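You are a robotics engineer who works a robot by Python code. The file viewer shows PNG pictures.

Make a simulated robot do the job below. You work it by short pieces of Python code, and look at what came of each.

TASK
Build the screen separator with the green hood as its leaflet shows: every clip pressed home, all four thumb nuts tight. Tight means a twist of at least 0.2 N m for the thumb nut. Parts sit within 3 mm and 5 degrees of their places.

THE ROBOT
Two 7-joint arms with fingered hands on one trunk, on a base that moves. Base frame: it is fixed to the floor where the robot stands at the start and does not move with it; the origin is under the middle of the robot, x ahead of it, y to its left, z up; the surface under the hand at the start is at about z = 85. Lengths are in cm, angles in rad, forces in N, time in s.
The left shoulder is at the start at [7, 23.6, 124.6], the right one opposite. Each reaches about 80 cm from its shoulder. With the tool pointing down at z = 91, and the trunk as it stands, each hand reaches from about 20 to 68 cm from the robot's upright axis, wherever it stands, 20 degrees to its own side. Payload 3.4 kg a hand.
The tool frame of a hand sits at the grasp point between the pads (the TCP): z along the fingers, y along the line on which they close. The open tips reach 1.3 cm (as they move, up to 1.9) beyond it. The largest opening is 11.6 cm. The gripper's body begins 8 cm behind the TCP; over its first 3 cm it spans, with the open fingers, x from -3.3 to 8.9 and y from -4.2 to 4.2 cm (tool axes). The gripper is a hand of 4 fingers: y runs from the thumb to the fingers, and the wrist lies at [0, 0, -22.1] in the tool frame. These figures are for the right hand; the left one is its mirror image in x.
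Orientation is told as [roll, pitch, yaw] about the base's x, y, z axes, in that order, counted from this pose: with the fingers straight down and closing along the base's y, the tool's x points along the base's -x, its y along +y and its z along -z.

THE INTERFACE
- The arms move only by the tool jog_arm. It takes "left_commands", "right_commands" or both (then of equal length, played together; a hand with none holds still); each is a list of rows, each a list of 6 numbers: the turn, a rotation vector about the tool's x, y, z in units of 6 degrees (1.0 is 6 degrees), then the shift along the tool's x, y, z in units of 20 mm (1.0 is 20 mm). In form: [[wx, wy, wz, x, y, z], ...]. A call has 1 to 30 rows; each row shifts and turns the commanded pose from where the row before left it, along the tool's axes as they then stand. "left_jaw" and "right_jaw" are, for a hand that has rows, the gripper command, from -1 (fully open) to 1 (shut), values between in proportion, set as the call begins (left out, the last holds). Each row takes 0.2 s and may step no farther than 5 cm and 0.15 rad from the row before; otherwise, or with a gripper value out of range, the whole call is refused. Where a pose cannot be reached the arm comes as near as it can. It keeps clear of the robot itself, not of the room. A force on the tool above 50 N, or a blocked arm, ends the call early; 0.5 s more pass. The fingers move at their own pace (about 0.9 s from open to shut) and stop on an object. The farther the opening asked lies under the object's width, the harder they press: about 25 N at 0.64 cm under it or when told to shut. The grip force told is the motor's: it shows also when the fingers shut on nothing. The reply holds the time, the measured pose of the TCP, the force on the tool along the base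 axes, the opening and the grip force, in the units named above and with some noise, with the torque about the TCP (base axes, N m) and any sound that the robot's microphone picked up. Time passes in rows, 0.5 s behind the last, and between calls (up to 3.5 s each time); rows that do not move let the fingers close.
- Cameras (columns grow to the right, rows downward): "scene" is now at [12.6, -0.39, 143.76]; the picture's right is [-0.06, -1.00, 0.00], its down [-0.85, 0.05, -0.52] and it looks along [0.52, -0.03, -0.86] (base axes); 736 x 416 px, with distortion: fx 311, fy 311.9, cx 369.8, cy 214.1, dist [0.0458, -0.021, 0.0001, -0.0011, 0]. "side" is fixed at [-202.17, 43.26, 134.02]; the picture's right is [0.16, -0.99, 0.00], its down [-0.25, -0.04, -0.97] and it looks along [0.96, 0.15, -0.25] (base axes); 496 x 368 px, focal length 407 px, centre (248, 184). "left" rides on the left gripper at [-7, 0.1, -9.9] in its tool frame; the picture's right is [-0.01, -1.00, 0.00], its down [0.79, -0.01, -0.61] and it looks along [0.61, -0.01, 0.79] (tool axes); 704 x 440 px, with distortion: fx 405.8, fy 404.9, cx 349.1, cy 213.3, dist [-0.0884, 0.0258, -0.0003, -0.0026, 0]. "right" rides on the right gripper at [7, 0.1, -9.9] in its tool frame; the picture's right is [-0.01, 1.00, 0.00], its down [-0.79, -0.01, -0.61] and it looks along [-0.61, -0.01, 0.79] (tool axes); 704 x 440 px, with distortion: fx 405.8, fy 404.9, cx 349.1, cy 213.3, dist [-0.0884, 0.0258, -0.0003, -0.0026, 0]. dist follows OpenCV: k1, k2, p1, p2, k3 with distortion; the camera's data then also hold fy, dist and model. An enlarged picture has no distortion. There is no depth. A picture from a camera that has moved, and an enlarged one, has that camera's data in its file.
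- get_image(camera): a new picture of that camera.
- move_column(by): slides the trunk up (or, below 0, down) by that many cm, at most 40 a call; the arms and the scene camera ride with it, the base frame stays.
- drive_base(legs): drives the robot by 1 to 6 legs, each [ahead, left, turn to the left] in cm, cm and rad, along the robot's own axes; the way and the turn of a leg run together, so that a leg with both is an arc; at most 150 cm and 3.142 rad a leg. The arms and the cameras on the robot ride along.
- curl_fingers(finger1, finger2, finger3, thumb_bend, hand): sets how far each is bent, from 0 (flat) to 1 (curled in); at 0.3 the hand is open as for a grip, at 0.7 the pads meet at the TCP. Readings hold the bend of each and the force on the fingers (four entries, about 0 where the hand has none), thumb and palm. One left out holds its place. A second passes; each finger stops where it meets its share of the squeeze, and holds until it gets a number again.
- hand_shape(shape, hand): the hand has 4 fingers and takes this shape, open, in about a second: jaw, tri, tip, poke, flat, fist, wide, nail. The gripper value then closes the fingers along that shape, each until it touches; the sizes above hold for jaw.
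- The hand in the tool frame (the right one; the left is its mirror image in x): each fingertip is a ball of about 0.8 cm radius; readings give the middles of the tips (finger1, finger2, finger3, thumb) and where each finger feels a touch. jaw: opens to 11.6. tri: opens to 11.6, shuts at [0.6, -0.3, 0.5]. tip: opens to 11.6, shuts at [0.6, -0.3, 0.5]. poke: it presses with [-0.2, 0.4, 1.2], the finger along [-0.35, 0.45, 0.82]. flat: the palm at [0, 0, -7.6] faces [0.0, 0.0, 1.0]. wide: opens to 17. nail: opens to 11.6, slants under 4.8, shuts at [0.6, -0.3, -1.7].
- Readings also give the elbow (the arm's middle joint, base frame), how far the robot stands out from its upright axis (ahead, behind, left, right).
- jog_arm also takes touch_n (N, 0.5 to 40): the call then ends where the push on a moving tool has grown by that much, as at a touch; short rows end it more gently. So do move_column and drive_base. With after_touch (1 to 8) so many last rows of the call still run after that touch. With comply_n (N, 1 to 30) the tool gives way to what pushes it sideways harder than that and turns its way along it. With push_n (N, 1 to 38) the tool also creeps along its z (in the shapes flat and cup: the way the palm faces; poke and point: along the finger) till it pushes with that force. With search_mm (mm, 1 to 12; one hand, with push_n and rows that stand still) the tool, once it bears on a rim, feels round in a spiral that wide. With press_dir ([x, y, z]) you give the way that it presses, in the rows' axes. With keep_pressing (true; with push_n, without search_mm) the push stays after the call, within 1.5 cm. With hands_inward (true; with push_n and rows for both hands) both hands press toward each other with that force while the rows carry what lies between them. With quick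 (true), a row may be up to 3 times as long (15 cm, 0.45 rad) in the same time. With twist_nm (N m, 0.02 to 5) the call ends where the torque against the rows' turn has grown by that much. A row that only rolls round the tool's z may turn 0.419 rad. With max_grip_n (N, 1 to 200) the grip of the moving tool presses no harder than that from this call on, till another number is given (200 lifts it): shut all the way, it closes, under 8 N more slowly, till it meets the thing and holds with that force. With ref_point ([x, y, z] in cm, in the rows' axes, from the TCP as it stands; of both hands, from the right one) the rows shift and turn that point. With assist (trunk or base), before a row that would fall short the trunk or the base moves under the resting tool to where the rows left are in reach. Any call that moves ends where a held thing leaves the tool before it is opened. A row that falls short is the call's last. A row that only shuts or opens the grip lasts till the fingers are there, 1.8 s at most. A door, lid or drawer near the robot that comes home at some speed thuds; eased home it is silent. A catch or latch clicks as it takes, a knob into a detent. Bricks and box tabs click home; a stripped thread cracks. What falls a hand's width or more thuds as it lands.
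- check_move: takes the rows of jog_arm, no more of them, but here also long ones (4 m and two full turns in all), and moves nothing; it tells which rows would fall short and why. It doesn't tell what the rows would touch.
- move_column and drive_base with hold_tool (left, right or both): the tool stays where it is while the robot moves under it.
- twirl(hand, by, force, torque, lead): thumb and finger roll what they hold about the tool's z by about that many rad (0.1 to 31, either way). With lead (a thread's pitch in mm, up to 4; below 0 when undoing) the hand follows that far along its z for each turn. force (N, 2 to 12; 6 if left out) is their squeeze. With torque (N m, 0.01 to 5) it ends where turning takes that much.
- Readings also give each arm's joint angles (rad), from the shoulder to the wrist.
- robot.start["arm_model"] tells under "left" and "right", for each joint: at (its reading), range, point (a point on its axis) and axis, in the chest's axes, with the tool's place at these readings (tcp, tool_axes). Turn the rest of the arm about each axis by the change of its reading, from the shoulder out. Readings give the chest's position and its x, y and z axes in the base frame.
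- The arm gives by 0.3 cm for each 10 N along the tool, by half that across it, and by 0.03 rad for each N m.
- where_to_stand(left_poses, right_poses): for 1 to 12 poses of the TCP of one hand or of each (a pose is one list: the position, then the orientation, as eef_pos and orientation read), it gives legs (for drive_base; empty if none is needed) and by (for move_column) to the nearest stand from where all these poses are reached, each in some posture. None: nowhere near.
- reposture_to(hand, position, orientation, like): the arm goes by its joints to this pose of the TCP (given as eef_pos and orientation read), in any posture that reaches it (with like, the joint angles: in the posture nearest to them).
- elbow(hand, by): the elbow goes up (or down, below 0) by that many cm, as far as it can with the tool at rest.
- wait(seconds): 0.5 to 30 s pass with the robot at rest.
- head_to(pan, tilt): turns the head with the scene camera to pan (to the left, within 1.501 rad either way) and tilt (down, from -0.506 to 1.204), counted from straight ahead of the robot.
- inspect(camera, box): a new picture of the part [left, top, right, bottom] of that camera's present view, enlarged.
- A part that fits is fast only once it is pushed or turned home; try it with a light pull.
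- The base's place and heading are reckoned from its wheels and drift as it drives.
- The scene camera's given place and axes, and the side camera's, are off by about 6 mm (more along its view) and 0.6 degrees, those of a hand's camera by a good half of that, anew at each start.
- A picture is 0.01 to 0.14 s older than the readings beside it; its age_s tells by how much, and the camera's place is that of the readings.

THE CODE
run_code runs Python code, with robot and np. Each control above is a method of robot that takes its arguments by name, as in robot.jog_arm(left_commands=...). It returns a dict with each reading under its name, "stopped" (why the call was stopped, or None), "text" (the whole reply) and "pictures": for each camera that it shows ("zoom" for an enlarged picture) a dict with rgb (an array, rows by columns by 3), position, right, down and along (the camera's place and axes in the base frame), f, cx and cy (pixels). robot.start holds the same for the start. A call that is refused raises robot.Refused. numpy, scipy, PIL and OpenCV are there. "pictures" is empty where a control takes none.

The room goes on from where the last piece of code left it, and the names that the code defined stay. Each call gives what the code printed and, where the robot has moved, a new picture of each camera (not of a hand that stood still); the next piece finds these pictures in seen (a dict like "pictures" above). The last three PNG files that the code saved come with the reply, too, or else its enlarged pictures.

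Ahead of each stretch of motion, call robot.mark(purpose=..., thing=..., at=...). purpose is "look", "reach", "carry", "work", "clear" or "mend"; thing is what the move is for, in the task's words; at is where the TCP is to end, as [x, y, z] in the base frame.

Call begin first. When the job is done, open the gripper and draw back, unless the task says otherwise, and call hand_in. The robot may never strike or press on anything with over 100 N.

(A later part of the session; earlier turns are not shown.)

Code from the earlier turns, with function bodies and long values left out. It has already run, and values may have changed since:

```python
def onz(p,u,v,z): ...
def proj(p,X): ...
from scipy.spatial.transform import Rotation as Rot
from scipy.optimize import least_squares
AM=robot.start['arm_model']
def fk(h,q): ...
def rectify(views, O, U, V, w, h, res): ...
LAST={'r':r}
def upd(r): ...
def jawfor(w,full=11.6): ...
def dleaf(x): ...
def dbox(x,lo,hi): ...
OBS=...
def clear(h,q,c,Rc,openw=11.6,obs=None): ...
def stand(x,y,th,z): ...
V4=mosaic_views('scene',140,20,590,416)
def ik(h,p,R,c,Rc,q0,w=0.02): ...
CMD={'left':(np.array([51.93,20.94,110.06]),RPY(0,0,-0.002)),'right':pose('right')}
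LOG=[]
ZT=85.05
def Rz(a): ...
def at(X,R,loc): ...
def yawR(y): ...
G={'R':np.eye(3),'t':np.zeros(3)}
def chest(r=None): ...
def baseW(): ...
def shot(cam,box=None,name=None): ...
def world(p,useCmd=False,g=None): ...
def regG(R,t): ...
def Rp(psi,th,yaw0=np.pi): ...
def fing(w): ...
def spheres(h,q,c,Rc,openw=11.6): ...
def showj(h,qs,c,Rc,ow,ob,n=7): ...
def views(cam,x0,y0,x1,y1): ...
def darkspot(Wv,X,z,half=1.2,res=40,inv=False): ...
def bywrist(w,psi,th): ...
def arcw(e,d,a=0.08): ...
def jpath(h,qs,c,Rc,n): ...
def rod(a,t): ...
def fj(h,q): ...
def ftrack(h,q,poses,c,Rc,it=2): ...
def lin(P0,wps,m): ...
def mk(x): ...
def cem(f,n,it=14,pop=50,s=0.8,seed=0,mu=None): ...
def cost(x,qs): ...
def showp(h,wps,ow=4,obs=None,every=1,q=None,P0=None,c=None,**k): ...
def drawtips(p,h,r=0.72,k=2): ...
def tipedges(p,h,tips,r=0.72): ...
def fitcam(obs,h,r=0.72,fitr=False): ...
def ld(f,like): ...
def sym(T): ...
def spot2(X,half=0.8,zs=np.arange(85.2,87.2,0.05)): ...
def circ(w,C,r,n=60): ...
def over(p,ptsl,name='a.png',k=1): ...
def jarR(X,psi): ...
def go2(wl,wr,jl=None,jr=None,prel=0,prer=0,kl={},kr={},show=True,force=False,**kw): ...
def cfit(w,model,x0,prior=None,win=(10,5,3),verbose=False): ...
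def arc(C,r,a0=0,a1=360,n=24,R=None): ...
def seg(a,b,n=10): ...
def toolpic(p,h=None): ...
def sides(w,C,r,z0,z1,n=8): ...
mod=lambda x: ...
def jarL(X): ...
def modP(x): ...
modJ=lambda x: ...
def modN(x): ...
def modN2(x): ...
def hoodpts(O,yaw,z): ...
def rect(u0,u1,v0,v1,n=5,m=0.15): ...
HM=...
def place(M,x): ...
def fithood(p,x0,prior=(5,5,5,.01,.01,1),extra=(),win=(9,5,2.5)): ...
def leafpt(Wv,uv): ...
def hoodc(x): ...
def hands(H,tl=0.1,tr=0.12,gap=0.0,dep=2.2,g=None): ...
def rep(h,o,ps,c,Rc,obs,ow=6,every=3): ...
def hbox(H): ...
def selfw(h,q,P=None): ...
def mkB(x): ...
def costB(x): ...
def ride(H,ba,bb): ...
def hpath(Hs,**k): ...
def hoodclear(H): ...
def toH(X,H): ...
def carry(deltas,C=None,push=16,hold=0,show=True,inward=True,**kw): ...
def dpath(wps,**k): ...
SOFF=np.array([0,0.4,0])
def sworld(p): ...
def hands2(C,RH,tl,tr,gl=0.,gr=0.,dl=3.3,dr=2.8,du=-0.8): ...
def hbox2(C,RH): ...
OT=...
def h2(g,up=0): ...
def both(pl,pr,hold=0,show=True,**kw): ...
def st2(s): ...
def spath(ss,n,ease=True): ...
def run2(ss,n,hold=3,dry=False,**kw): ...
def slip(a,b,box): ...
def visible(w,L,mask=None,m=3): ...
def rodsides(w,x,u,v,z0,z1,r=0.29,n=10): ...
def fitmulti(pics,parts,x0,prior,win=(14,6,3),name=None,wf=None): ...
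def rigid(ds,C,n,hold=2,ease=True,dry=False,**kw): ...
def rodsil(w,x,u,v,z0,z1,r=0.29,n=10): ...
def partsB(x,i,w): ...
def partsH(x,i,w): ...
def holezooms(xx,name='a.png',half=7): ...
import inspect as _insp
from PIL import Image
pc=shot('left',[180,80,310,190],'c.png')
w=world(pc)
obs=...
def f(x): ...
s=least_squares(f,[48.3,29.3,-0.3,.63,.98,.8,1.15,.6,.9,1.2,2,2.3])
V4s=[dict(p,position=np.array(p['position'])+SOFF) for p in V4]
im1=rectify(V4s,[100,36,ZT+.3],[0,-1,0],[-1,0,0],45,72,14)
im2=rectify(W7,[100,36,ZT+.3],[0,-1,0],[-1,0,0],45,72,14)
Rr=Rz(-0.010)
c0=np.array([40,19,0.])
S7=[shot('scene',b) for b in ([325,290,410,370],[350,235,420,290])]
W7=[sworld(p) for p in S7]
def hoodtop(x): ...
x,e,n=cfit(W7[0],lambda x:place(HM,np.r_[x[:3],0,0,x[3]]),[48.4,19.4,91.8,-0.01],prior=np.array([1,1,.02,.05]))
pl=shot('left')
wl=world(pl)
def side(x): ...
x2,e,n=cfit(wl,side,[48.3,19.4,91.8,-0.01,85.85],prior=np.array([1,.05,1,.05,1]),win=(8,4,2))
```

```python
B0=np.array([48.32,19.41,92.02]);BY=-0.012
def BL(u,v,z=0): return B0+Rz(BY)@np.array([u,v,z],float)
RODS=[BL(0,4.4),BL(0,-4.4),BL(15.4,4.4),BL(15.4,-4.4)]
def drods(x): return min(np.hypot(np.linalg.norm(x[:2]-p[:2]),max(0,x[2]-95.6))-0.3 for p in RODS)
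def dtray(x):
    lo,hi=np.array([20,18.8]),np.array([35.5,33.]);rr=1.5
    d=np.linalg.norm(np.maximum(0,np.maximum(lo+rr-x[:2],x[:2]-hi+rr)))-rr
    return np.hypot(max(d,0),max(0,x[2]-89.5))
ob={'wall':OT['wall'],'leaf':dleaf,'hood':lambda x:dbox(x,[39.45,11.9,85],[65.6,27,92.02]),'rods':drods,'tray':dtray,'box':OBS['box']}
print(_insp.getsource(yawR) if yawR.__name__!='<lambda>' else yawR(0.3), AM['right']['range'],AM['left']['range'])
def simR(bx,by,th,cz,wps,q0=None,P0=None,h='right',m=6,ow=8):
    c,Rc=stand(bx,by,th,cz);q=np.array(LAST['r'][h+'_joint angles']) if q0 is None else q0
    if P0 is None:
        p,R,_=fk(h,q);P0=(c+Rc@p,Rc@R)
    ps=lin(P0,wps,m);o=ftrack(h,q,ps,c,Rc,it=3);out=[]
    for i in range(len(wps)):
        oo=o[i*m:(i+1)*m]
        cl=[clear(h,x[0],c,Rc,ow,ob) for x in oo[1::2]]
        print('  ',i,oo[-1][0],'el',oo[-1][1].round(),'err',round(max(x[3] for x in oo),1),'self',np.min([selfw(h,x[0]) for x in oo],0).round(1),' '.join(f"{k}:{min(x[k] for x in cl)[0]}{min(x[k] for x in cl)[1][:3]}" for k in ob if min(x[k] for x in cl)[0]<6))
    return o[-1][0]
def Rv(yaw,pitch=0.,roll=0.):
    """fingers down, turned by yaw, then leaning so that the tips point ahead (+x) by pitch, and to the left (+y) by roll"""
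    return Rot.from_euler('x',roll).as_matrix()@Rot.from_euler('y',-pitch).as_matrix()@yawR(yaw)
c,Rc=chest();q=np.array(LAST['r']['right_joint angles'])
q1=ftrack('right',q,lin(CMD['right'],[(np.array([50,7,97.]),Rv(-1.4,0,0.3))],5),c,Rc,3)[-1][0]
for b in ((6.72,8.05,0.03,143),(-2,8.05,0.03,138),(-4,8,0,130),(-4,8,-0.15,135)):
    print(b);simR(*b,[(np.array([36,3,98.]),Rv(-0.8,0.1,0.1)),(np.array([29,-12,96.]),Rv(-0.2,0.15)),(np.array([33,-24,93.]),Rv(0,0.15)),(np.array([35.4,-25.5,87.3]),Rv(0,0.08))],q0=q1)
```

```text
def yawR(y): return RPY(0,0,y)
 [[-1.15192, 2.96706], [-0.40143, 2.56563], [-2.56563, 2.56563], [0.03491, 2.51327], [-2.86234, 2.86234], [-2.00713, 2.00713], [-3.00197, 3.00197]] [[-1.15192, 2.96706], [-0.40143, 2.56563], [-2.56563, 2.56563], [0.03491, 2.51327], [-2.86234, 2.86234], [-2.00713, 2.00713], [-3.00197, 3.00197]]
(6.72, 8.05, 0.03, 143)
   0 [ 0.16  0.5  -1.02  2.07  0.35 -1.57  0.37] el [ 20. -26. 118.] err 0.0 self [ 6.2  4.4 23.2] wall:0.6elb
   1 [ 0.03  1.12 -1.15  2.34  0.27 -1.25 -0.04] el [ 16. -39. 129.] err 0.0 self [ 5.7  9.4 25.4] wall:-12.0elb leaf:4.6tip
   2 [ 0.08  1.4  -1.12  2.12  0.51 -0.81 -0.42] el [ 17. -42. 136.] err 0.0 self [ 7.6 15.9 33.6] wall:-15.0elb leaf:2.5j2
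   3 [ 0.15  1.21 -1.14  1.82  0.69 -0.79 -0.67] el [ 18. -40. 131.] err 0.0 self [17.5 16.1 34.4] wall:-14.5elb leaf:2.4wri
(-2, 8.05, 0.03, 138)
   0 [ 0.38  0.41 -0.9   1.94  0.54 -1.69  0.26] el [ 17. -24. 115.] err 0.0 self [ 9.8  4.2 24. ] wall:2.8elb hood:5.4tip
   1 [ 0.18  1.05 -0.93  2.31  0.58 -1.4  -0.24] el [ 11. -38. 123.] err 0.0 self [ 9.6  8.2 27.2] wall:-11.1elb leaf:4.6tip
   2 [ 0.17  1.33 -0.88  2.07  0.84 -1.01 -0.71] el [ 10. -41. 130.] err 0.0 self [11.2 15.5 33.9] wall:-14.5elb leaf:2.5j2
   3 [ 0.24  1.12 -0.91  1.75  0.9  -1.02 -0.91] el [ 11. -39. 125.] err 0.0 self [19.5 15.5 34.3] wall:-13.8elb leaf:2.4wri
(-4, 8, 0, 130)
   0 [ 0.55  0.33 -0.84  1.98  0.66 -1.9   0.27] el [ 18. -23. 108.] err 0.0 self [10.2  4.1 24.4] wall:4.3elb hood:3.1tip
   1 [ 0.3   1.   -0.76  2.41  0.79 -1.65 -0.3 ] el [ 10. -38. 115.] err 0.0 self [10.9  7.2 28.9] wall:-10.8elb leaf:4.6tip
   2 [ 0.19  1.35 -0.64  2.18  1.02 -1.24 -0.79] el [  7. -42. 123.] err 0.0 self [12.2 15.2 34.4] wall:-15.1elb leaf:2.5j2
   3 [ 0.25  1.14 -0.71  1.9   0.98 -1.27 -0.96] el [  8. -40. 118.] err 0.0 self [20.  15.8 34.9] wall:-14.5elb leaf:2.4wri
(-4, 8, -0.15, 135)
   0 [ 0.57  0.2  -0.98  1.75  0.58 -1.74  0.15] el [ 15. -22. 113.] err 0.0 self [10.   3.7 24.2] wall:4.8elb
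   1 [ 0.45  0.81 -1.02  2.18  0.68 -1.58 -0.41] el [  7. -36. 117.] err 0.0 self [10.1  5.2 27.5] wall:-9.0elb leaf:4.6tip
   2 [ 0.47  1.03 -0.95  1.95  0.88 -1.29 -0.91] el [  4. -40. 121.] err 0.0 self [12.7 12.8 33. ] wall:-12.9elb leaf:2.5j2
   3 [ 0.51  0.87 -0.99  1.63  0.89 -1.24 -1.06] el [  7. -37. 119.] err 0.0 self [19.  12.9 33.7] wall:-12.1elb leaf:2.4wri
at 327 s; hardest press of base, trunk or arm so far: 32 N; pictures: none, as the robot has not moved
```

```python
import time
RG=np.array(AM['right']['range'])
def margins(h,o,c,Rc):
    el=np.array([x[1] for x in o]);Q=np.array([x[0] for x in o]);sw=np.array([selfw(h,x[0]) for x in o])
    return dict(ely=el[:,1].min(),j2=Q[:,1].min(),lim=min((Q-RG[:,0]).min(),(RG[:,1]-Q).min()),j4=Q[:,3].min(),fore=sw[:,0].min(),up=sw[:,1].min(),err=max(x[3] for x in o),j6=np.abs(Q[:,5]).min())
def swiv(h,q,P,c,Rc,n=12,st=0.12):
    out=[q]
    for sg in(1,-1):
        qq=q.copy();prev=None
        for k in range(n):
            nv=np.linalg.svd(fj(h,qq)[2])[2][-1];nv=nv*sg*np.sign(nv[2]+1e-9) if prev is None else nv*np.sign(nv@prev);prev=nv
            qq=ftrack(h,qq+st*nv,[P],c,Rc,it=3)[0][0];out.append(qq)
    return out
PD=(np.array([35.4,-25.5,87.3]),Rv(0,0.08))
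WD=[(np.array([33,-24,92.]),Rv(0,0.12)),(np.array([29,-13,95.]),Rv(0,0.15)),(np.array([33,0,97.]),Rv(0,0.1)),(np.array([42.9,14.6,97.]),Rv(0,0.08)),(np.array([42.9,14.6,93.3]),Rv(0,0.08))]
ps=lin(PD,WD,5);res=[];t0=time.time()
for bx in(-12,-8,-4,0,4):
  for th in(-0.2,0,0.2,0.4,0.6):
    for cz in(125,131,137,143):
        c,Rc=stand(bx,8,th,cz);q,e=ik('right',*PD,c,Rc,np.array([0.2,0.1,0,1.7,0,-1.4,0]),w=0.01)
        if e>0.1: continue
        best=None
        for q0 in swiv('right',q,PD,c,Rc,n=6,st=0.15):
            o=ftrack('right',q0,[PD]+ps,c,Rc);m=margins('right',o,c,Rc)
            sc=min((m['ely']+25)/3,(m['up']-1)/1.5,(m['fore']-2)/3,m['lim']/0.1,(m['j4']-0.4)/0.2,(0.3-m['err'])*100)
            if best is None or sc>best[0]: best=(sc,bx,th,cz,q0,o[-1][0],m)
        res.append(best)
res.sort(key=lambda r:-r[0]);print(time.time()-t0)
for r in res[:14]: print(round(r[0],2),r[1:4],r[4],r[5],{k:round(float(v),2) for k,v in r[6].items()})
```

```text
203.98617887496948
0.62 (-12, 0.6, 137) [-0.53  0.31  0.76  1.71  0.57 -1.42 -1.63] [ 0.29  0.04 -0.01  1.5  -0.01 -1.72 -0.97] {'ely': -22.36, 'j2': 0.04, 'lim': 0.11, 'j4': 1.5, 'fore': 8.61, 'up': 1.92, 'err': 0.24, 'j6': 1.42}
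0.44 (-12, 0.6, 143) [-0.5   0.36  0.63  1.49  0.59 -1.22 -1.62] [ 0.28  0.02  0.    1.31 -0.03 -1.53 -0.98] {'ely': -23.07, 'j2': 0.02, 'lim': 0.31, 'j4': 1.31, 'fore': 9.25, 'up': 1.66, 'err': 0.24, 'j6': 1.22}
0.16 (-8, 0.6, 137) [-0.72  0.3   0.72  1.83  0.65 -1.33 -1.54] [ 0.17  0.04 -0.08  1.66  0.01 -1.76 -0.89] {'ely': -24.53, 'j2': 0.04, 'lim': 0.07, 'j4': 1.66, 'fore': 7.19, 'up': 1.91, 'err': 0.28, 'j6': 1.33}
-0.1 (-12, 0.4, 137) [-0.33  0.43  0.46  1.66  0.52 -1.45 -1.54] [ 0.48 -0.04 -0.25  1.23  0.03 -1.64 -0.93] {'ely': -25.31, 'j2': -0.04, 'lim': 0.12, 'j4': 1.23, 'fore': 8.32, 'up': 1.02, 'err': 0.25, 'j6': 1.45}
-0.2 (-8, 0.6, 143) [-0.69  0.38  0.57  1.61  0.67 -1.13 -1.52] [ 0.16  0.03 -0.08  1.48 -0.01 -1.57 -0.9 ] {'ely': -25.61, 'j2': 0.03, 'lim': 0.26, 'j4': 1.48, 'fore': 8.64, 'up': 1.69, 'err': 0.26, 'j6': 1.13}
-0.21 (-12, 0.4, 143) [-0.28  0.45  0.35  1.43  0.52 -1.25 -1.55] [ 0.49 -0.07 -0.22  1.   -0.01 -1.44 -0.94] {'ely': -25.46, 'j2': -0.07, 'lim': 0.32, 'j4': 1.0, 'fore': 8.83, 'up': 0.68, 'err': 0.28, 'j6': 1.25}
-0.43 (-4, 0.6, 143) [-0.83  0.34  0.55  1.71  0.68 -1.06 -1.48] [ 0.03 -0.04 -0.08  1.61 -0.09 -1.59 -0.9 ] {'ely': -26.3, 'j2': -0.04, 'lim': 0.12, 'j4': 1.61, 'fore': 6.29, 'up': 0.47, 'err': 0.27, 'j6': 1.06}
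-0.48 (-12, 0.6, 131) [-0.65  0.4   0.8   1.89  0.71 -1.53 -1.51] [ 0.36  0.25 -0.2   1.64  0.26 -1.88 -0.77] {'ely': -25.65, 'j2': 0.22, 'lim': -0.05, 'j4': 1.64, 'fore': 11.1, 'up': 5.18, 'err': 0.25, 'j6': 1.53}
-0.63 (-12, 0.4, 131) [-0.38  0.49  0.52  1.83  0.59 -1.6  -1.48] [ 0.54  0.05 -0.35  1.38  0.17 -1.81 -0.84] {'ely': -26.89, 'j2': 0.05, 'lim': -0.06, 'j4': 1.38, 'fore': 9.58, 'up': 2.59, 'err': 0.23, 'j6': 1.6}
-0.82 (-8, 0.4, 137) [-0.48  0.38  0.5   1.79  0.53 -1.43 -1.53] [ 0.34 -0.08 -0.25  1.42 -0.03 -1.7  -0.91] {'ely': -25.4, 'j2': -0.08, 'lim': 0.11, 'j4': 1.42, 'fore': 6.38, 'up': -0.23, 'err': 0.25, 'j6': 1.43}
-0.85 (-4, 0.6, 137) [-0.85  0.23  0.72  1.93  0.67 -1.27 -1.53] [ 0.05 -0.06 -0.07  1.79 -0.11 -1.78 -0.92] {'ely': -24.81, 'j2': -0.06, 'lim': -0.02, 'j4': 1.79, 'fore': 4.03, 'up': 0.19, 'err': 0.31, 'j6': 1.27}
-0.86 (-8, 0.2, 131) [-0.23  0.47  0.27  1.87  0.51 -1.65 -1.46] [ 0.57 -0.16 -0.48  1.27  0.08 -1.79 -0.86] {'ely': -27.59, 'j2': -0.17, 'lim': -0.08, 'j4': 1.27, 'fore': 6.39, 'up': -0.22, 'err': 0.26, 'j6': 1.65}
-0.88 (-4, 0.4, 137) [-0.67  0.41  0.48  1.91  0.6  -1.34 -1.45] [ 0.23 -0.06 -0.32  1.57 -0.04 -1.75 -0.85] {'ely': -27.59, 'j2': -0.07, 'lim': 0.05, 'j4': 1.57, 'fore': 4.66, 'up': -0.32, 'err': 0.29, 'j6': 1.34}
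-0.9 (-8, 0.4, 131) [-0.52  0.42  0.58  1.97  0.6  -1.59 -1.48] [ 0.42  0.02 -0.35  1.55  0.11 -1.88 -0.81] {'ely': -26.69, 'j2': 0.02, 'lim': -0.09, 'j4': 1.55, 'fore': 7.05, 'up': 1.46, 'err': 0.25, 'j6': 1.59}
at 327 s; hardest press of base, trunk or arm so far: 32 N; pictures: none, as the robot has not moved
```

```python
def lowest(h,q,P,c,Rc,by=None):
    """null-space move that changes the elbow height by 'by' (None: lowest)"""
    z=lambda q:(c+Rc@fj(h,q)[3][3])[2];z0=z(q);sg=-1 if by is None else np.sign(by)
    for k in range(60):
        nv=np.linalg.svd(fj(h,q)[2])[2][-1]*0.04
        a=[ftrack(h,q+s*nv,[P],c,Rc,it=2)[0][0] for s in(1,-1)];b=max(a,key=lambda x:sg*z(x))
        if sg*(z(b)-z(q))<=1e-3: break
        q=b
        if by is not None and abs(z(q)-z0)>=abs(by): break
    return q,z(q)-z0
for b in ((-4,8,0.03,138.3),(-7,8,0.03,138.3),(-7,8,0.03,134)):
  for V in ((np.array([33,-2,97.]),Rv(-0.5,0.1,0.0)),(np.array([31,-6,97.]),Rv(-0.8,0.1,0.1))):
    print(b,V[0]);q=simR(*b,[V],q0=q1);c,Rc=stand(*b)
    q,dz=lowest('right',q,V,c,Rc);print('   elbow down',round(dz,1),q,np.round(selfw('right',q),1))
    simR(*b,[(np.array([29,-13,95.]),Rv(-0.2,0.15)),(np.array([33,-24,92.]),Rv(0,0.12)),PD],q0=q,m=4)
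```

```text
(-4, 8, 0.03, 138.3) [33. -2. 97.]
   0 [ 0.39  0.56 -0.96  2.    0.56 -1.68 -0.01] el [ 15. -28. 116.] err 0.0 self [10.4  4.5 24.4] wall:-0.8elb hood:5.9tip
   elbow down -5.6 [-0.05  0.03 -0.44  2.   -0.04 -1.85 -0.62] [ 5.1  1.2 12.5]
   0 [-0.34  0.37 -0.22  2.22  0.2  -1.65 -0.95] el [ -2. -25. 113.] err 0.0 self [ 5.6  2.6 13.1] wall:2.0elb leaf:4.5tip
   1 [-0.27  0.56 -0.03  1.95  0.5  -1.5  -1.32] el [  0. -30. 115.] err 0.0 self [ 9.8  7.8 18.5] wall:-3.1elb leaf:2.5j2
   2 [-0.12  0.53 -0.1   1.67  0.5  -1.41 -1.4 ] el [  4. -29. 114.] err 0.0 self [16.2  9.4 22.7] wall:-2.7elb leaf:2.4wri
(-4, 8, 0.03, 138.3) [31. -6. 97.]
   0 [ 0.16  0.71 -0.74  2.15  0.61 -1.57  0.18] el [ 10. -32. 117.] err 0.0 self [10.2  4.8 24.1] wall:-4.9elb
   elbow down -6.0 [-0.21  0.05 -0.25  2.15  0.07 -1.8  -0.47] [ 4.7  1.7 10.4]
   0 [-0.33  0.39 -0.23  2.22  0.22 -1.65 -0.93] el [ -2. -25. 113.] err 0.0 self [ 5.3  3.1 12. ] wall:1.5elb leaf:4.8tip
   1 [-0.27  0.58 -0.04  1.95  0.51 -1.49 -1.31] el [  1. -30. 115.] err 0.0 self [ 9.9  8.  18.9] wall:-3.5elb leaf:2.5j2
   2 [-0.12  0.54 -0.11  1.67  0.51 -1.4  -1.39] el [  4. -29. 115.] err 0.0 self [16.4  9.7 23.1] wall:-3.1elb leaf:2.4wri
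(-7, 8, 0.03, 138.3) [33. -2. 97.]
   0 [ 0.45  0.52 -0.94  1.9   0.59 -1.67 -0.07] el [ 13. -27. 117.] err 0.0 self [10.6  4.4 24.6] wall:0.1elb
   elbow down -5.6 [ 0.03 -0.   -0.4   1.9  -0.03 -1.84 -0.65] [ 5.5  0.6 13.9]
   0 [-0.23  0.32 -0.21  2.13  0.2  -1.68 -1.  ] el [ -3. -24. 112.] err 0.0 self [ 6.1  2.  14.1] wall:3.4elb leaf:4.5tip
   1 [-0.15  0.5  -0.04  1.85  0.47 -1.53 -1.37] el [  0. -29. 114.] err 0.0 self [10.3  6.9 18.1] wall:-1.7elb leaf:2.5j2
   2 [-0.01  0.47 -0.1   1.56  0.46 -1.43 -1.45] el [  4. -28. 114.] err 0.0 self [15.7  8.6 22.5] wall:-1.3elb leaf:2.4wri
(-7, 8, 0.03, 138.3) [31. -6. 97.]
   0 [ 0.24  0.67 -0.73  2.04  0.64 -1.58  0.12] el [  8. -31. 117.] err 0.0 self [10.4  4.8 24.2] wall:-3.8elb
   elbow down -5.9 [-0.1   0.04 -0.23  2.04  0.08 -1.81 -0.48] [ 5.8  1.5 12.1]
   0 [-0.22  0.36 -0.24  2.13  0.23 -1.67 -0.96] el [ -2. -25. 113.] err 0.0 self [ 6.8  2.8 13.3] wall:2.3elb leaf:4.8tip
   1 [-0.14  0.55 -0.07  1.85  0.5  -1.51 -1.34] el [  0. -30. 115.] err 0.0 self [10.7  7.6 19.3] wall:-2.7elb leaf:2.5j2
   2 [-0.    0.51 -0.14  1.56  0.49 -1.41 -1.42] el [  4. -28. 114.] err 0.0 self [16.1  9.1 23.4] wall:-2.1elb leaf:2.4wri
(-7, 8, 0.03, 134) [33. -2. 97.]
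   0 [ 0.5   0.53 -0.9   1.99  0.65 -1.79 -0.04] el [ 14. -27. 113.] err 0.0 self [10.6  4.5 24.7] wall:0.0elb hood:4.2tip
   elbow down -6.1 [ 0.08 -0.04 -0.38  1.99 -0.05 -1.98 -0.68] [ 4.7  0.  14.3]
   0 [-0.2   0.27 -0.17  2.23  0.19 -1.84 -1.03] el [ -2. -22. 107.] err 0.0 self [ 5.   1.4 14.2] wall:4.5elb leaf:4.5tip
   1 [-0.13  0.45  0.04  1.96  0.45 -1.69 -1.41] el [  0. -28. 109.] err 0.0 self [ 9.1  6.3 17.4] wall:-0.7elb leaf:2.5j2
   2 [-0.02  0.44 -0.01  1.7   0.44 -1.58 -1.48] el [  3. -27. 109.] err 0.0 self [14.8  8.4 21.8] wall:-0.5elb leaf:2.4wri
(-7, 8, 0.03, 134) [31. -6. 97.]
   0 [ 0.28  0.67 -0.68  2.14  0.7  -1.7   0.15] el [  9. -31. 113.] err 0.0 self [10.4  4.8 24.4] wall:-3.9elb hood:5.8tip
   elbow down -6.4 [-0.05  0.02 -0.23  2.14  0.08 -1.96 -0.47] [ 4.9  1.2 12.7]
   0 [-0.18  0.35 -0.21  2.23  0.26 -1.82 -0.96] el [ -1. -24. 108.] err 0.0 self [ 5.9  2.5 13.8] wall:2.6elb leaf:4.8tip
   1 [-0.14  0.53 -0.    1.96  0.51 -1.66 -1.34] el [  1. -29. 110.] err 0.0 self [ 9.9  7.5 19.3] wall:-2.5elb leaf:2.5j2
   2 [-0.02  0.51 -0.07  1.7   0.5  -1.55 -1.42] el [  3. -29. 110.] err 0.0 self [15.7  9.3 23.4] wall:-2.2elb leaf:2.4wri
at 327 s; hardest press of base, trunk or arm so far: 32 N; pictures: none, as the robot has not moved
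```

```python
ps_=robot.inspect(camera='side',box=[310,240,440,355])['pictures']['zoom'];Image.fromarray(ps_['rgb']).save('a.png')
im=rectify([dict(ps_)],[60,60,20],[0,-1,0],[-1,0,0],110,110,7);Image.fromarray(np.clip(im*2.0,0,255).astype(np.uint8)).save('b.png')
idx=[i for i,p in enumerate(LOG) if p['cam']=='right' and 215<p['r']['time']<230];print([(i,LOG[i]['r']['time'],LOG[i]['f']) for i in idx])
Image.fromarray(np.hstack([LOG[i]['rgb'] for i in idx if LOG[i]['f']<420][:2])).save('c.png')
```

```text
[(102, 217.1, 405.8), (103, 221.7, 405.8), (105, 225.1, 405.8), (106, 225.1, 1209.4), (107, 227.9, 405.8), (108, 228.8, 405.8)]
at 327 s; hardest press of base, trunk or arm so far: 32 N; pictures: a.png, b.png, c.png
```

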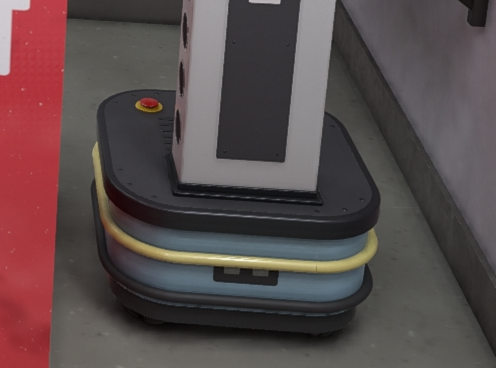

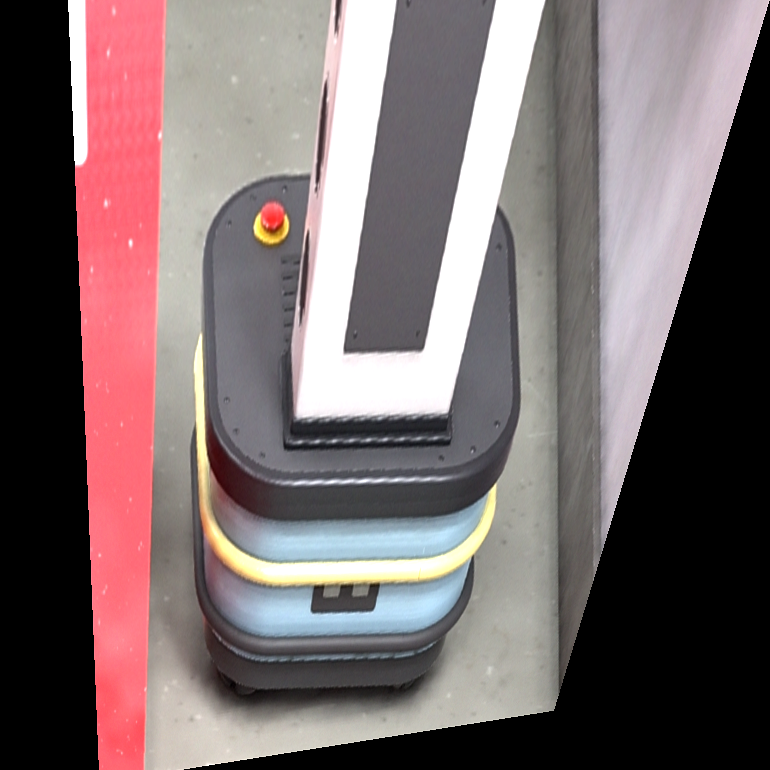

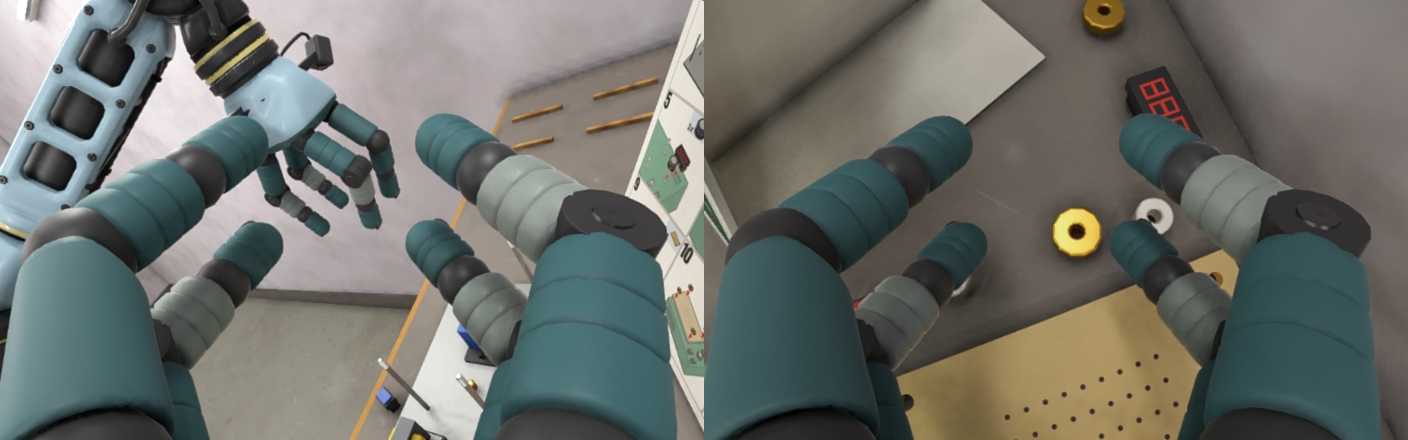

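```python
P=fj('left',np.array(LAST['r']['left_joint angles']))[3];print(np.linalg.norm(P[3]-P[1]),np.linalg.norm(P[5]-P[3]))
ob['counter']=OBS['counter']
cN,RN=chest();qL=np.array(LAST['r']['left_joint angles'])
qL1=ftrack('left',qL,lin(CMD['left'],[(np.array([51,31,97.]),Rv(1.5,0,-0.2)),(np.array([42,19,98.]),Rv(0.3))],5),cN,RN,3)[-1][0];print(qL1)
SL=(np.array([42.9,14.6,94.]),Rv(0,0.08));SLu=(np.array([42,12,97.]),Rv(0,0.08))
WL=[SL,SLu,(np.array([30.5,-8,95.]),Rv(0,0.12)),(np.array([31,-20,92.]),Rv(0,0.15)),PD]
t0=time.time()
for b in ((2,4,-0.5,130),(2,4,-0.7,134),(5,4,-0.6,134),(7,4,-0.7,138),(4,3,-0.8,138)):
    print(b);q=simR(*b,WL,q0=qL1,h='left',m=6)
print(time.time()-t0)
```

```text
27.49797522161742 30.488974577807785
[ 0.86  0.66 -1.42  1.98 -2.2   1.52 -0.01]
(2, 4, -0.5, 130)
   0 [ 0.77  1.47 -1.32  2.38 -2.12  1.26 -0.06] el [ 36.  43. 126.] err 0.0 self [13.4 12.1 35.6] leaf:3.6tip hood:-0.8tip rods:4.1j2
   1 [ 0.84  1.4  -1.27  2.44 -2.06  1.39  0.  ] el [ 37.  42. 126.] err 0.0 self [13.9 17.2 37.1] hood:1.6tip rods:3.7tip
   2 [ 0.87  0.42 -1.44  2.12 -2.31  1.8   0.51] el [ 41.  19. 113.] err 0.0 self [ 9.8  8.  33.1] leaf:3.2tip hood:3.6tip
   3 [ 0.93  0.03 -1.46  1.56 -2.36  1.69  0.39] el [ 38.   9. 114.] err 0.0 self [10.7  3.7 30.3] leaf:0.1cam
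   4 [ 0.94 -0.17 -1.43  1.02 -2.31  1.46  0.12] el [ 35.   4. 115.] err 0.0 self [12.7  2.1 28.7] wall:1.2knu leaf:1.3for
(2, 4, -0.7, 134)
   0 [ 0.61  1.7  -1.45  2.41 -2.29  0.97  0.1 ] el [ 40.  39. 135.] err 0.0 self [11.9 12.5 35.6] leaf:1.9tip hood:0.6tip rods:4.2j2
   1 [ 0.66  1.68 -1.38  2.49 -2.22  1.1   0.14] el [ 40.  38. 134.] err 0.0 self [12.9 17.8 36. ] hood:1.6tip rods:3.7tip
   2 [ 0.72  0.64 -1.42  2.21 -2.43  1.72  0.6 ] el [ 44.  18. 117.] err 0.0 self [ 7.8 10.2 33.1] leaf:3.2tip hood:3.6tip
   3 [ 0.81  0.25 -1.42  1.67 -2.44  1.65  0.49] el [ 40.   8. 116.] err 0.0 self [ 9.1  5.5 30.7] leaf:0.1cam
   4 [ 0.84  0.09 -1.38  1.2  -2.36  1.43  0.24] el [ 38.   4. 116.] err 0.0 self [12.1  3.9 29.8] wall:1.2knu leaf:0.8for
(5, 4, -0.6, 134)
   0 [ 0.63  1.56 -1.44  2.44 -2.34  1.1   0.12] el [ 41.  41. 132.] err 0.0 self [10.9 12.2 35.5] leaf:2.6tip hood:0.5tip rods:3.9j2
   1 [ 0.69  1.51 -1.39  2.52 -2.27  1.24  0.17] el [ 42.  40. 131.] err 0.0 self [10.2 17.6 36.6] hood:1.6tip rods:3.7tip
   2 [ 0.72  0.47 -1.47  2.15 -2.47  1.77  0.59] el [ 44.  18. 115.] err 0.0 self [ 6.5  8.  31.3] leaf:3.2tip hood:3.6tip
   3 [ 0.8   0.09 -1.47  1.59 -2.48  1.67  0.47] el [ 40.   8. 115.] err 0.0 self [ 8.1  3.3 28.7] leaf:0.1cam
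   4 [ 0.83 -0.08 -1.41  1.1  -2.4   1.43  0.22] el [ 38.   4. 116.] err 0.0 self [11.   1.8 27.7] wall:1.2knu leaf:0.9for
(7, 4, -0.7, 138)
   0 [ 0.5   1.57 -1.55  2.41 -2.58  0.98  0.34] el [ 46.  38. 136.] err 0.0 self [ 9.2 12.3 35.3] leaf:2.1tip hood:0.6tip rods:4.2j2
   1 [ 0.55  1.55 -1.5   2.51 -2.51  1.11  0.35] el [ 46.  37. 135.] err 0.0 self [ 8.4 17.7 36.3] hood:1.6tip rods:3.7tip
   2 [ 0.6   0.52 -1.5   2.13 -2.6   1.71  0.66] el [ 46.  17. 117.] err 0.0 self [ 4.7  8.3 30. ] leaf:3.2tip hood:3.6tip
   3 [ 0.69  0.14 -1.47  1.59 -2.57  1.62  0.54] el [ 42.   7. 117.] err 0.0 self [ 6.9  3.3 27.4] leaf:0.1cam
   4 [ 0.74 -0.01 -1.4   1.11 -2.47  1.37  0.29] el [ 40.   3. 118.] err 0.0 self [10.1  1.8 26.8] wall:1.2knu leaf:0.7for
(4, 3, -0.8, 138)
   0 [ 0.46  1.73 -1.58  2.38 -2.57  0.8   0.35] el [ 45.  34. 139.] err 0.0 self [10.  12.6 35.5] leaf:0.9tip hood:0.6tip rods:4.2j2
   1 [ 0.51  1.74 -1.52  2.49 -2.49  0.92  0.35] el [ 45.  34. 140.] err 0.0 self [11.8 17.8 35.8] hood:1.6tip rods:3.7tip
   2 [ 0.6   0.72 -1.47  2.22 -2.57  1.63  0.7 ] el [ 46.  16. 120.] err 0.0 self [ 5.5 11.  32.3] leaf:3.2tip hood:3.6tip
   3 [ 0.7   0.34 -1.44  1.72 -2.53  1.59  0.58] el [ 42.   6. 118.] err 0.0 self [ 7.8  6.1 29.7] leaf:0.1cam
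   4 [ 0.74  0.2  -1.38  1.27 -2.43  1.37  0.33] el [ 41.   3. 118.] err 0.0 self [11.2  4.5 29.1] wall:1.2knu leaf:0.5for
0.9814748764038086
at 327 s; hardest press of base, trunk or arm so far: 32 N; pictures: none, as the robot has not moved
```

```python
cN,RN=chest();qR=np.array(LAST['r']['right_joint angles']);PR=CMD['right']
BB=(-2,4,-0.65);cB,RB=stand(*BB,138.3)
def mk(x):
    return [(PR[0]+[-0.5,-2,2.5],PR[1]),
            (np.array([41,2,95.])+x[0:3]*[4,4,3],Rv(-1.57+0.8*x[3],0.3*x[4],0.2+0.3*x[5])),
            (np.array([32,-3,93.])+x[6:9]*[3,4,3],Rv(-1.57+0.8*x[9],0.3*x[10],0.3*x[11])),
            (np.array([25.5,-8,90.5])+x[12:15]*[2,3,1],Rv(-1.57+0.8*x[15],0.3*x[16],0.3*x[17]))]
def cost(x,pr=False):
    W=mk(x);ps=lin(PR,W[:1],1)+lin(W[0],W[1:],4);o=ftrack('right',qR,ps,cN,RN,it=2);m=margins('right',o,cN,RN)
    S=spheres('right',o[-1][0],cB,RB,3);wallB=min(s[0][1]-s[1]+33.45 for s in S);bench=min(12.1-s[0][0]-s[1] for s in S if s[0][2]-s[1]<96)
    lf=min(dleaf(p+R@np.array([a,b,0.5]))-0.8 for p,R in ps[1:] for a in(-1.9,1.9) for b in(-3,3));zt=min(p[2] for p,R in ps)
    h=lambda v:max(0,v)**2
    C=h(-23.5-m['ely'])+3*h(1.6-m['up'])+h(3-m['fore'])+100*h(0.15-m['lim'])+100*h(0.4-m['j6'])+h(4-wallB)+h(3-bench)+h(2.5-lf)+h(89-zt)+0.15*np.sum(x**2)
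    if pr: print({k:round(float(v),2) for k,v in m.items()},wallB,bench,lf,zt,o[-1][0],o[-1][1])
    return C
t0=time.time();best=cem(cost,18,it=16,pop=48,s=0.8);print(best,time.time()-t0);cost(best[1],True)
for p,R in mk(best[1]): print(p,R[:,2],R[:,0])
```

```text
(np.float64(0.532875830110707), array([ 0.19,  0.37,  0.02, -0.27,  0.27,  0.39, -0.13,  0.27, -0.16, -0.59,  0.24, -0.47,  0.2 ,  0.33,  0.26, -1.32, -0.32, -0.52])) 22.461718320846558
{'ely': -23.51, 'j2': 0.15, 'lim': 0.19, 'j4': 1.44, 'fore': 4.39, 'up': 2.83, 'err': 0.3, 'j6': 1.44} 7.527772081052554 4.778862618673583 4.819175372430864 90.76019833130917 [-0.47  0.35 -0.6   2.2  -0.05 -1.79  1.77] [  4.99 -23.51 113.91]
[51.13  7.26 91.72] [ 0.    0.32 -0.95] [0.01 0.95 0.32]
[41.77  3.48 95.07] [ 0.08  0.31 -0.95] [0.22 0.92 0.32]
[31.62 -1.94 92.53] [ 0.07 -0.14 -0.99] [ 0.45  0.89 -0.09]
[25.89 -7.01 90.76] [-0.1  -0.15 -0.98] [ 0.87  0.47 -0.16]
at 327 s; hardest press of base, trunk or arm so far: 32 N; pictures: none, as the robot has not moved
```

```python
WR=mk(best[1]);KN=np.array([35.4,14.15,ZT]);RK=Rv(0.785)
PLn=CMD['left'];WLk=[(PLn[0]+[0,1.3,1.5],PLn[1]),(np.array([50.5,31,97.5]),Rv(1.45,0,-0.2)),(np.array([42,21,99.]),Rv(1.0)),at([35.4,14.15,94.5],RK,[-1.9,0,.5])]
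showp('left',WLk,ow=11.4,every=2,blend=2.0)
showp('right',WR,ow=6,every=2,blend=1.5)
```

```text
0 [51.7 30.3 90.6] [ 0.65  0.79 -1.11  1.45 -1.9   1.12  0.47] el [ 26.  50. 122.] self 19.0 wall:60.9tip leaf:23.9tip hood:0.4tip rods:4.5tip tray:8.9tip box:16.8upp counter:26.6elb
2 [50.7 30.9 96.1] [ 0.71  0.89 -1.1   1.67 -1.92  1.26  0.52] el [ 26.  52. 125.] self 20.9 wall:60.9tip leaf:26.2tip hood:3.6tip rods:6.1tip tray:9.9tip box:17.3upp counter:28.5elb
4 [47.6 27.6 98. ] [ 0.75  0.88 -1.17  1.85 -2.02  1.37  0.58] el [ 27.  52. 125.] self 19.4 wall:56.6tip leaf:24.7tip hood:4.7tip rods:4.4tip tray:8.9tip box:17.6upp counter:28.9elb
6 [43.8 23.2 98.7] [ 0.78  0.79 -1.26  1.99 -2.15  1.49  0.62] el [ 28.  50. 124.] self 15.9 wall:51.1tip leaf:22.0tip hood:5.3tip rods:2.8tip tray:8.1tip box:17.8upp counter:28.7elb
8 [40. 19. 98.] [ 0.77  0.67 -1.36  2.05 -2.26  1.57  0.65] el [ 29.  47. 122.] self 12.7 wall:46.2j2 leaf:19.2tip hood:4.7tip rods:2.1tip tray:7.3tip box:17.8upp counter:27.9elb
10 [36.2 15.  96.1] [ 0.73  0.56 -1.46  2.05 -2.36  1.57  0.68] el [ 29.  45. 120.] self 10.0 wall:41.8j2 leaf:16.3tip hood:2.8tip rods:5.6tip tray:5.3tip box:17.5upp counter:26.4elb
12 [34.1 12.8 95. ] [ 0.71  0.49 -1.52  2.03 -2.41  1.58  0.69] el [ 29.  43. 119.] self 8.8 wall:39.4j2 leaf:14.7tip hood:2.6tip rods:8.8j2 tray:4.2tip box:17.4upp counter:25.6elb
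0 [51.4  8.3 90.4] [ 0.37  0.12 -0.66  1.36  0.57 -1.39  0.63] el [ 26. -16. 114.] self 6.3 wall:10.6elb leaf:5.9tip hood:0.8tip rods:3.7tip tray:14.6j2 box:53.5knu counter:45.7knu
2 [47.6  5.8 93. ] [ 0.21  0.23 -0.63  1.68  0.54 -1.48  0.78] el [ 23. -20. 112.] self 8.0 wall:7.3elb leaf:6.3j2 hood:3.1tip rods:7.0tip tray:13.9tip box:51.8knu counter:44.4knu
4 [42.6  3.8 94.7] [ 0.02  0.33 -0.61  1.96  0.47 -1.52  0.95] el [ 18. -22. 112.] self 7.6 wall:4.6elb leaf:6.9j2 hood:5.3tip rods:9.1tip tray:13.5tip box:49.2knu counter:42.4j2
6 [37.9  1.4 94.1] [-0.09  0.36 -0.68  2.1   0.26 -1.62  1.14] el [ 15. -23. 112.] self 5.3 wall:3.7elb leaf:6.2tip hood:8.1tip rods:13.2cam tray:14.2tip box:47.0knu counter:40.5knu
8 [33.3 -1.  93. ] [-0.17  0.37 -0.79  2.14  0.03 -1.76  1.31] el [ 12. -23. 112.] self 3.8 wall:3.7elb leaf:5.3tip hood:10.8cam rods:14.8cam tray:15.9j2 box:44.7wri counter:39.2knu
10 [30.3 -3.1 92.1] [-0.25  0.36 -0.78  2.15 -0.06 -1.81  1.47] el [ 10. -23. 112.] self 3.8 wall:3.7elb leaf:4.4tip hood:11.2cam rods:16.4cam tray:16.6cam box:43.7wri counter:39.1knu
12 [28.1 -5.  91.5] [-0.36  0.36 -0.7   2.18 -0.07 -1.81  1.62] el [  8. -23. 113.] self 3.8 wall:3.6elb leaf:4.2tip hood:12.6cam rods:18.1cam tray:17.7knu box:44.7wri counter:39.9knu
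14 [26.3 -6.7 90.9] [-0.45  0.35 -0.61  2.2  -0.06 -1.8   1.75] el [  5. -23. 114.] self 3.8 wall:3.5elb leaf:4.8j2 hood:14.5cam rods:20.2cam tray:18.9knu box:45.9wri counter:40.9knu
15 [25.9 -7.  90.8] [-0.47  0.35 -0.59  2.2  -0.05 -1.79  1.77] el [  5. -23. 114.] self 3.9 wall:3.5elb leaf:5.1j2 hood:14.9cam rods:20.7cam tray:19.1knu box:46.1wri counter:41.2knu
at 327 s; hardest press of base, trunk or arm so far: 32 N; pictures: none, as the robot has not moved
```

```python
robot.mark(purpose='reach',thing='knob',at=[float(v) for v in WLk[-1][0]])
r=go2(WLk,WR,jr=jawfor(3.6),kl=dict(blend=2.0,n=16),kr=dict(blend=1.5,n=16))
r=upd(robot.hand_shape(shape='tip',hand='left'));print(r['left_bend'],r['left_fingertips'],r['left_opening'])
print([l for l in r['text'].split('\n') if 'shape' in l or 'tip' in l])
```

```text
t 331.6 stopped: None | base [6.96, 8.39, 0.036] chest z 138.26
  left pos [34.28, 13.05, 94.96] ori [0.003, -0.001, 0.787] F [0.2, 0.6, 0.4] M [0.01, 0.02, -0.01] open 11.37 grip 0.1
    q [0.707, 0.482, -1.513, 2.025, -2.409, 1.587, 0.695] elbow [29.47, 42.98, 119.01] ff [0.0, 0.1, 0.0, 0.1, 0.0, 0.0]
  right pos [26.27, -6.61, 90.54] ori [0.088, -0.158, -2.642] F [-0.6, 0.7, -0.8] M [-0.01, -0.01, 0.0] open 3.53 grip 0.0
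    q [-0.483, 0.344, -0.59, 2.204, -0.068, -1.791, 1.759] elbow [4.74, -22.95, 113.94] ff [0.0, 0.0, 0.1, 0.1, 0.1, 0.1]
  >> left joints allow a turn about the tool's z of: [4.363, -2.793]
  >> right joints allow a turn about the tool's z of: [1.396, -6.109]
  >> hardest press of base, trunk or arm so far: 32 N
  >> stops so far: 4
    left cmd [34.06 12.81 95.  ] meas-cmd [-0.01 -0.15 -0.04]
    right cmd [25.89 -7.01 90.76] meas-cmd [ 0.11  0.02 -0.22]
[0.3, 0.3, 0.3, 0.3] [[-1.9, 6.55, 0.46], [1.92, 6.61, 0.45], [1.91, -6.62, 0.34], [-1.77, -6.58, 0.54]] 11.56
['left_shape: tip', 'left_fingertips: [[-1.9, 6.55, 0.46], [1.92, 6.61, 0.45], [1.91, -6.62, 0.34], [-1.77, -6.58, 0.54]]', 'right_shape: jaw', 'right_fingertips: [[1.86, 2.62, 0.48], [-1.89, 2.58, 0.45], [-1.91, -2.48, 0.37], [1.87, -2.59, 0.55]]']
at 332 s; hardest press of base, trunk or arm so far: 32 N; pictures: scene, right, left, side
```

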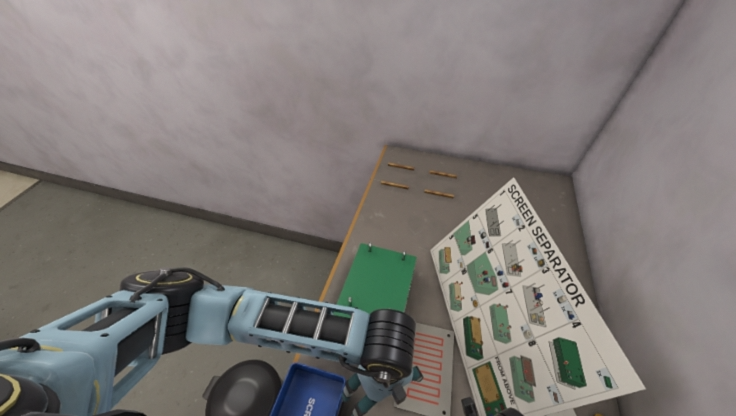

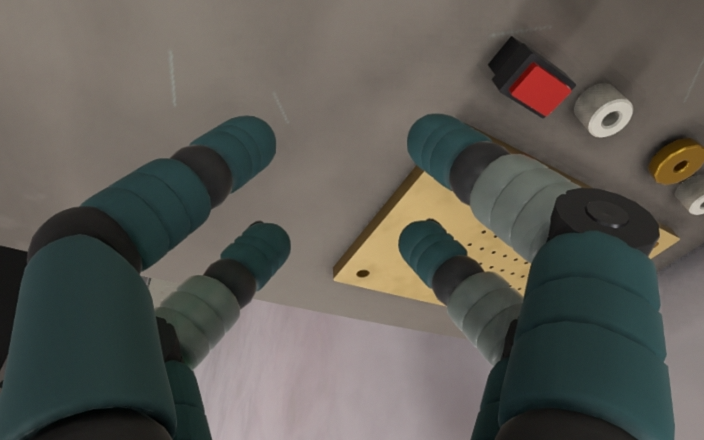

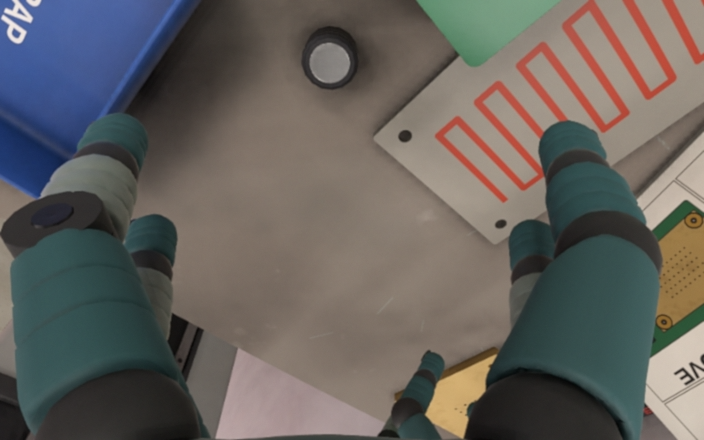

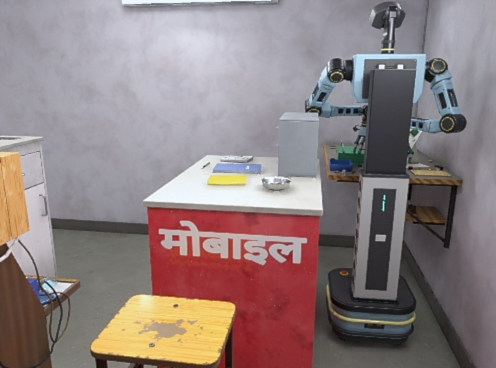

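```python
pk1=shot('left',[270,15,390,100],'a.png');pr1=shot('right',[480,25,645,145],'b.png');pr2=shot('right',[604,125,704,225],'c.png')
```

```text
at 332 s; hardest press of base, trunk or arm so far: 32 N; pictures: a.png, b.png, c.png
```

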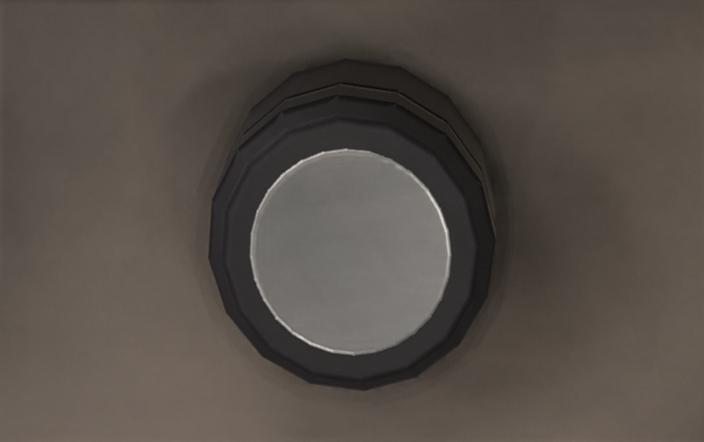

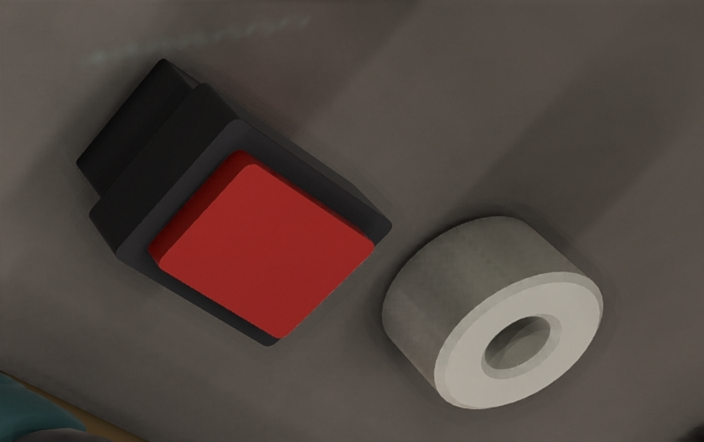

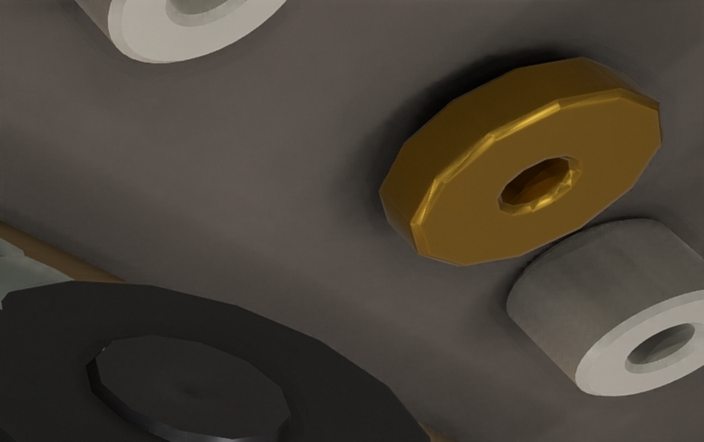

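```python
w=world(pk1,useCmd=True)
def azim(w,C): return np.degrees(np.arctan2(w['position'][1]-C[1],w['position'][0]-C[0]))
def knobM(x,w,z0=ZT):
    C=np.array([x[0],x[1],z0]);a=azim(w,C)
    return [arc(C+[0,0,x[2]],x[3],0,345,24),arc(C+[0,0,x[2]-0.15],x[4],a+100,a+260,16),arc(C,x[5],a-55,a+55,12)]
c0=onz(w,350,252,ZT+1.8);print(c0)
x,e,n=cfit(w,lambda x:knobM(x,w),[c0[0],c0[1],1.8,0.85,1.22,1.2],prior=np.array([1,1,1,1,1,.02]),win=(10,6,3));print(x,e,n);xk=x
over(pk1,[proj(w,L) for L in knobM(x,w)],'a.png')
w=world(pr1)
obs=[('b0',1,1,(164,57)),('b0',-1,1,(75,162)),('f0',1,1,(206,80)),('f0',-1,1,(87,213)),('f1',1,1,(238,116)),('f1',-1,1,(114,252)),('f1',-1,-1,(272,349)),('f1',1,-1,(395,229)),('r1',1,1,(253,161)),('r1',-1,1,(157,265)),('r1',-1,-1,(281,341)),('r1',1,-1,(377,245))]
def f(x):
    cx,cy,th,ab,bb,af,bf,ar,br,h0,h1,h2=x;R=Rz(th);o=[]
    for k,sa,sb,uv in obs:
        a,b={'b':(ab,bb),'f':(af,bf),'r':(ar,br)}[k[0]];z={'b0':0,'f0':h0,'f1':h1,'r0':h1,'r1':h2}[k]
        o+=list(proj(w,np.array([cx,cy,ZT+z])+R@[sa*a,sb*b,0])[0]-uv)
    return np.r_[o,(bb-0.98)*100,(bf-bb-(af-ab))*100]
s=least_squares(f,[31,-12.5,-0.3,.63,.98,.8,1.15,.6,.9,1.1,1.9,2.2]);print(s.x.round(3),np.abs(s.fun).max());xred=s.x
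def cylM(x,w,z0=ZT,ch=0.08):
    C=np.array([x[0],x[1],z0]);a=azim(w,C)
    return [arc(C+[0,0,x[2]-ch],x[3],a+105,a+255,14),arc(C,x[3],a-70,a+70,14),arc(C+[0,0,x[2]-ch],x[3],a-60,a+60,12)]+sides(w,C,x[3],z0+.2,z0+x[2]-.2,4)
c0=onz(w,518,342,ZT+1.3);x,e,n=cfit(w,lambda x:cylM(x,w),[c0[0],c0[1],1.3,1.0],prior=np.array([1,1,1,1.]),win=(14,6,3));print(x,e,n)
over(pr1,[proj(w,L) for L in cylM(x,w)],'b.png')
w=world(pr2);c0=onz(w,538,183,ZT+.78);x,e,n=cfit(w,lambda x:cylM(x,w),[c0[0],c0[1],.78,1.2],prior=np.array([1,1,1,1.]),win=(14,6,3));print(x,e,n)
over(pr2,[proj(w,L) for L in cylM(x,w)],'c.png')
```

```text
[34.78 14.54 86.85]
[34.72 14.49  1.59  0.89  1.27  1.27] 0.33 52
[ 30.75 -12.39  -0.03   0.62   1.     0.78   1.18   0.59   0.92   1.07   1.86   2.15] 2.4275935823323547
[ 31.09 -16.75   1.32   0.89] 0.14 48
[ 31.02 -23.44   0.68   1.23] 1.0 48
at 332 s; hardest press of base, trunk or arm so far: 32 N; pictures: a.png, b.png, c.png
```

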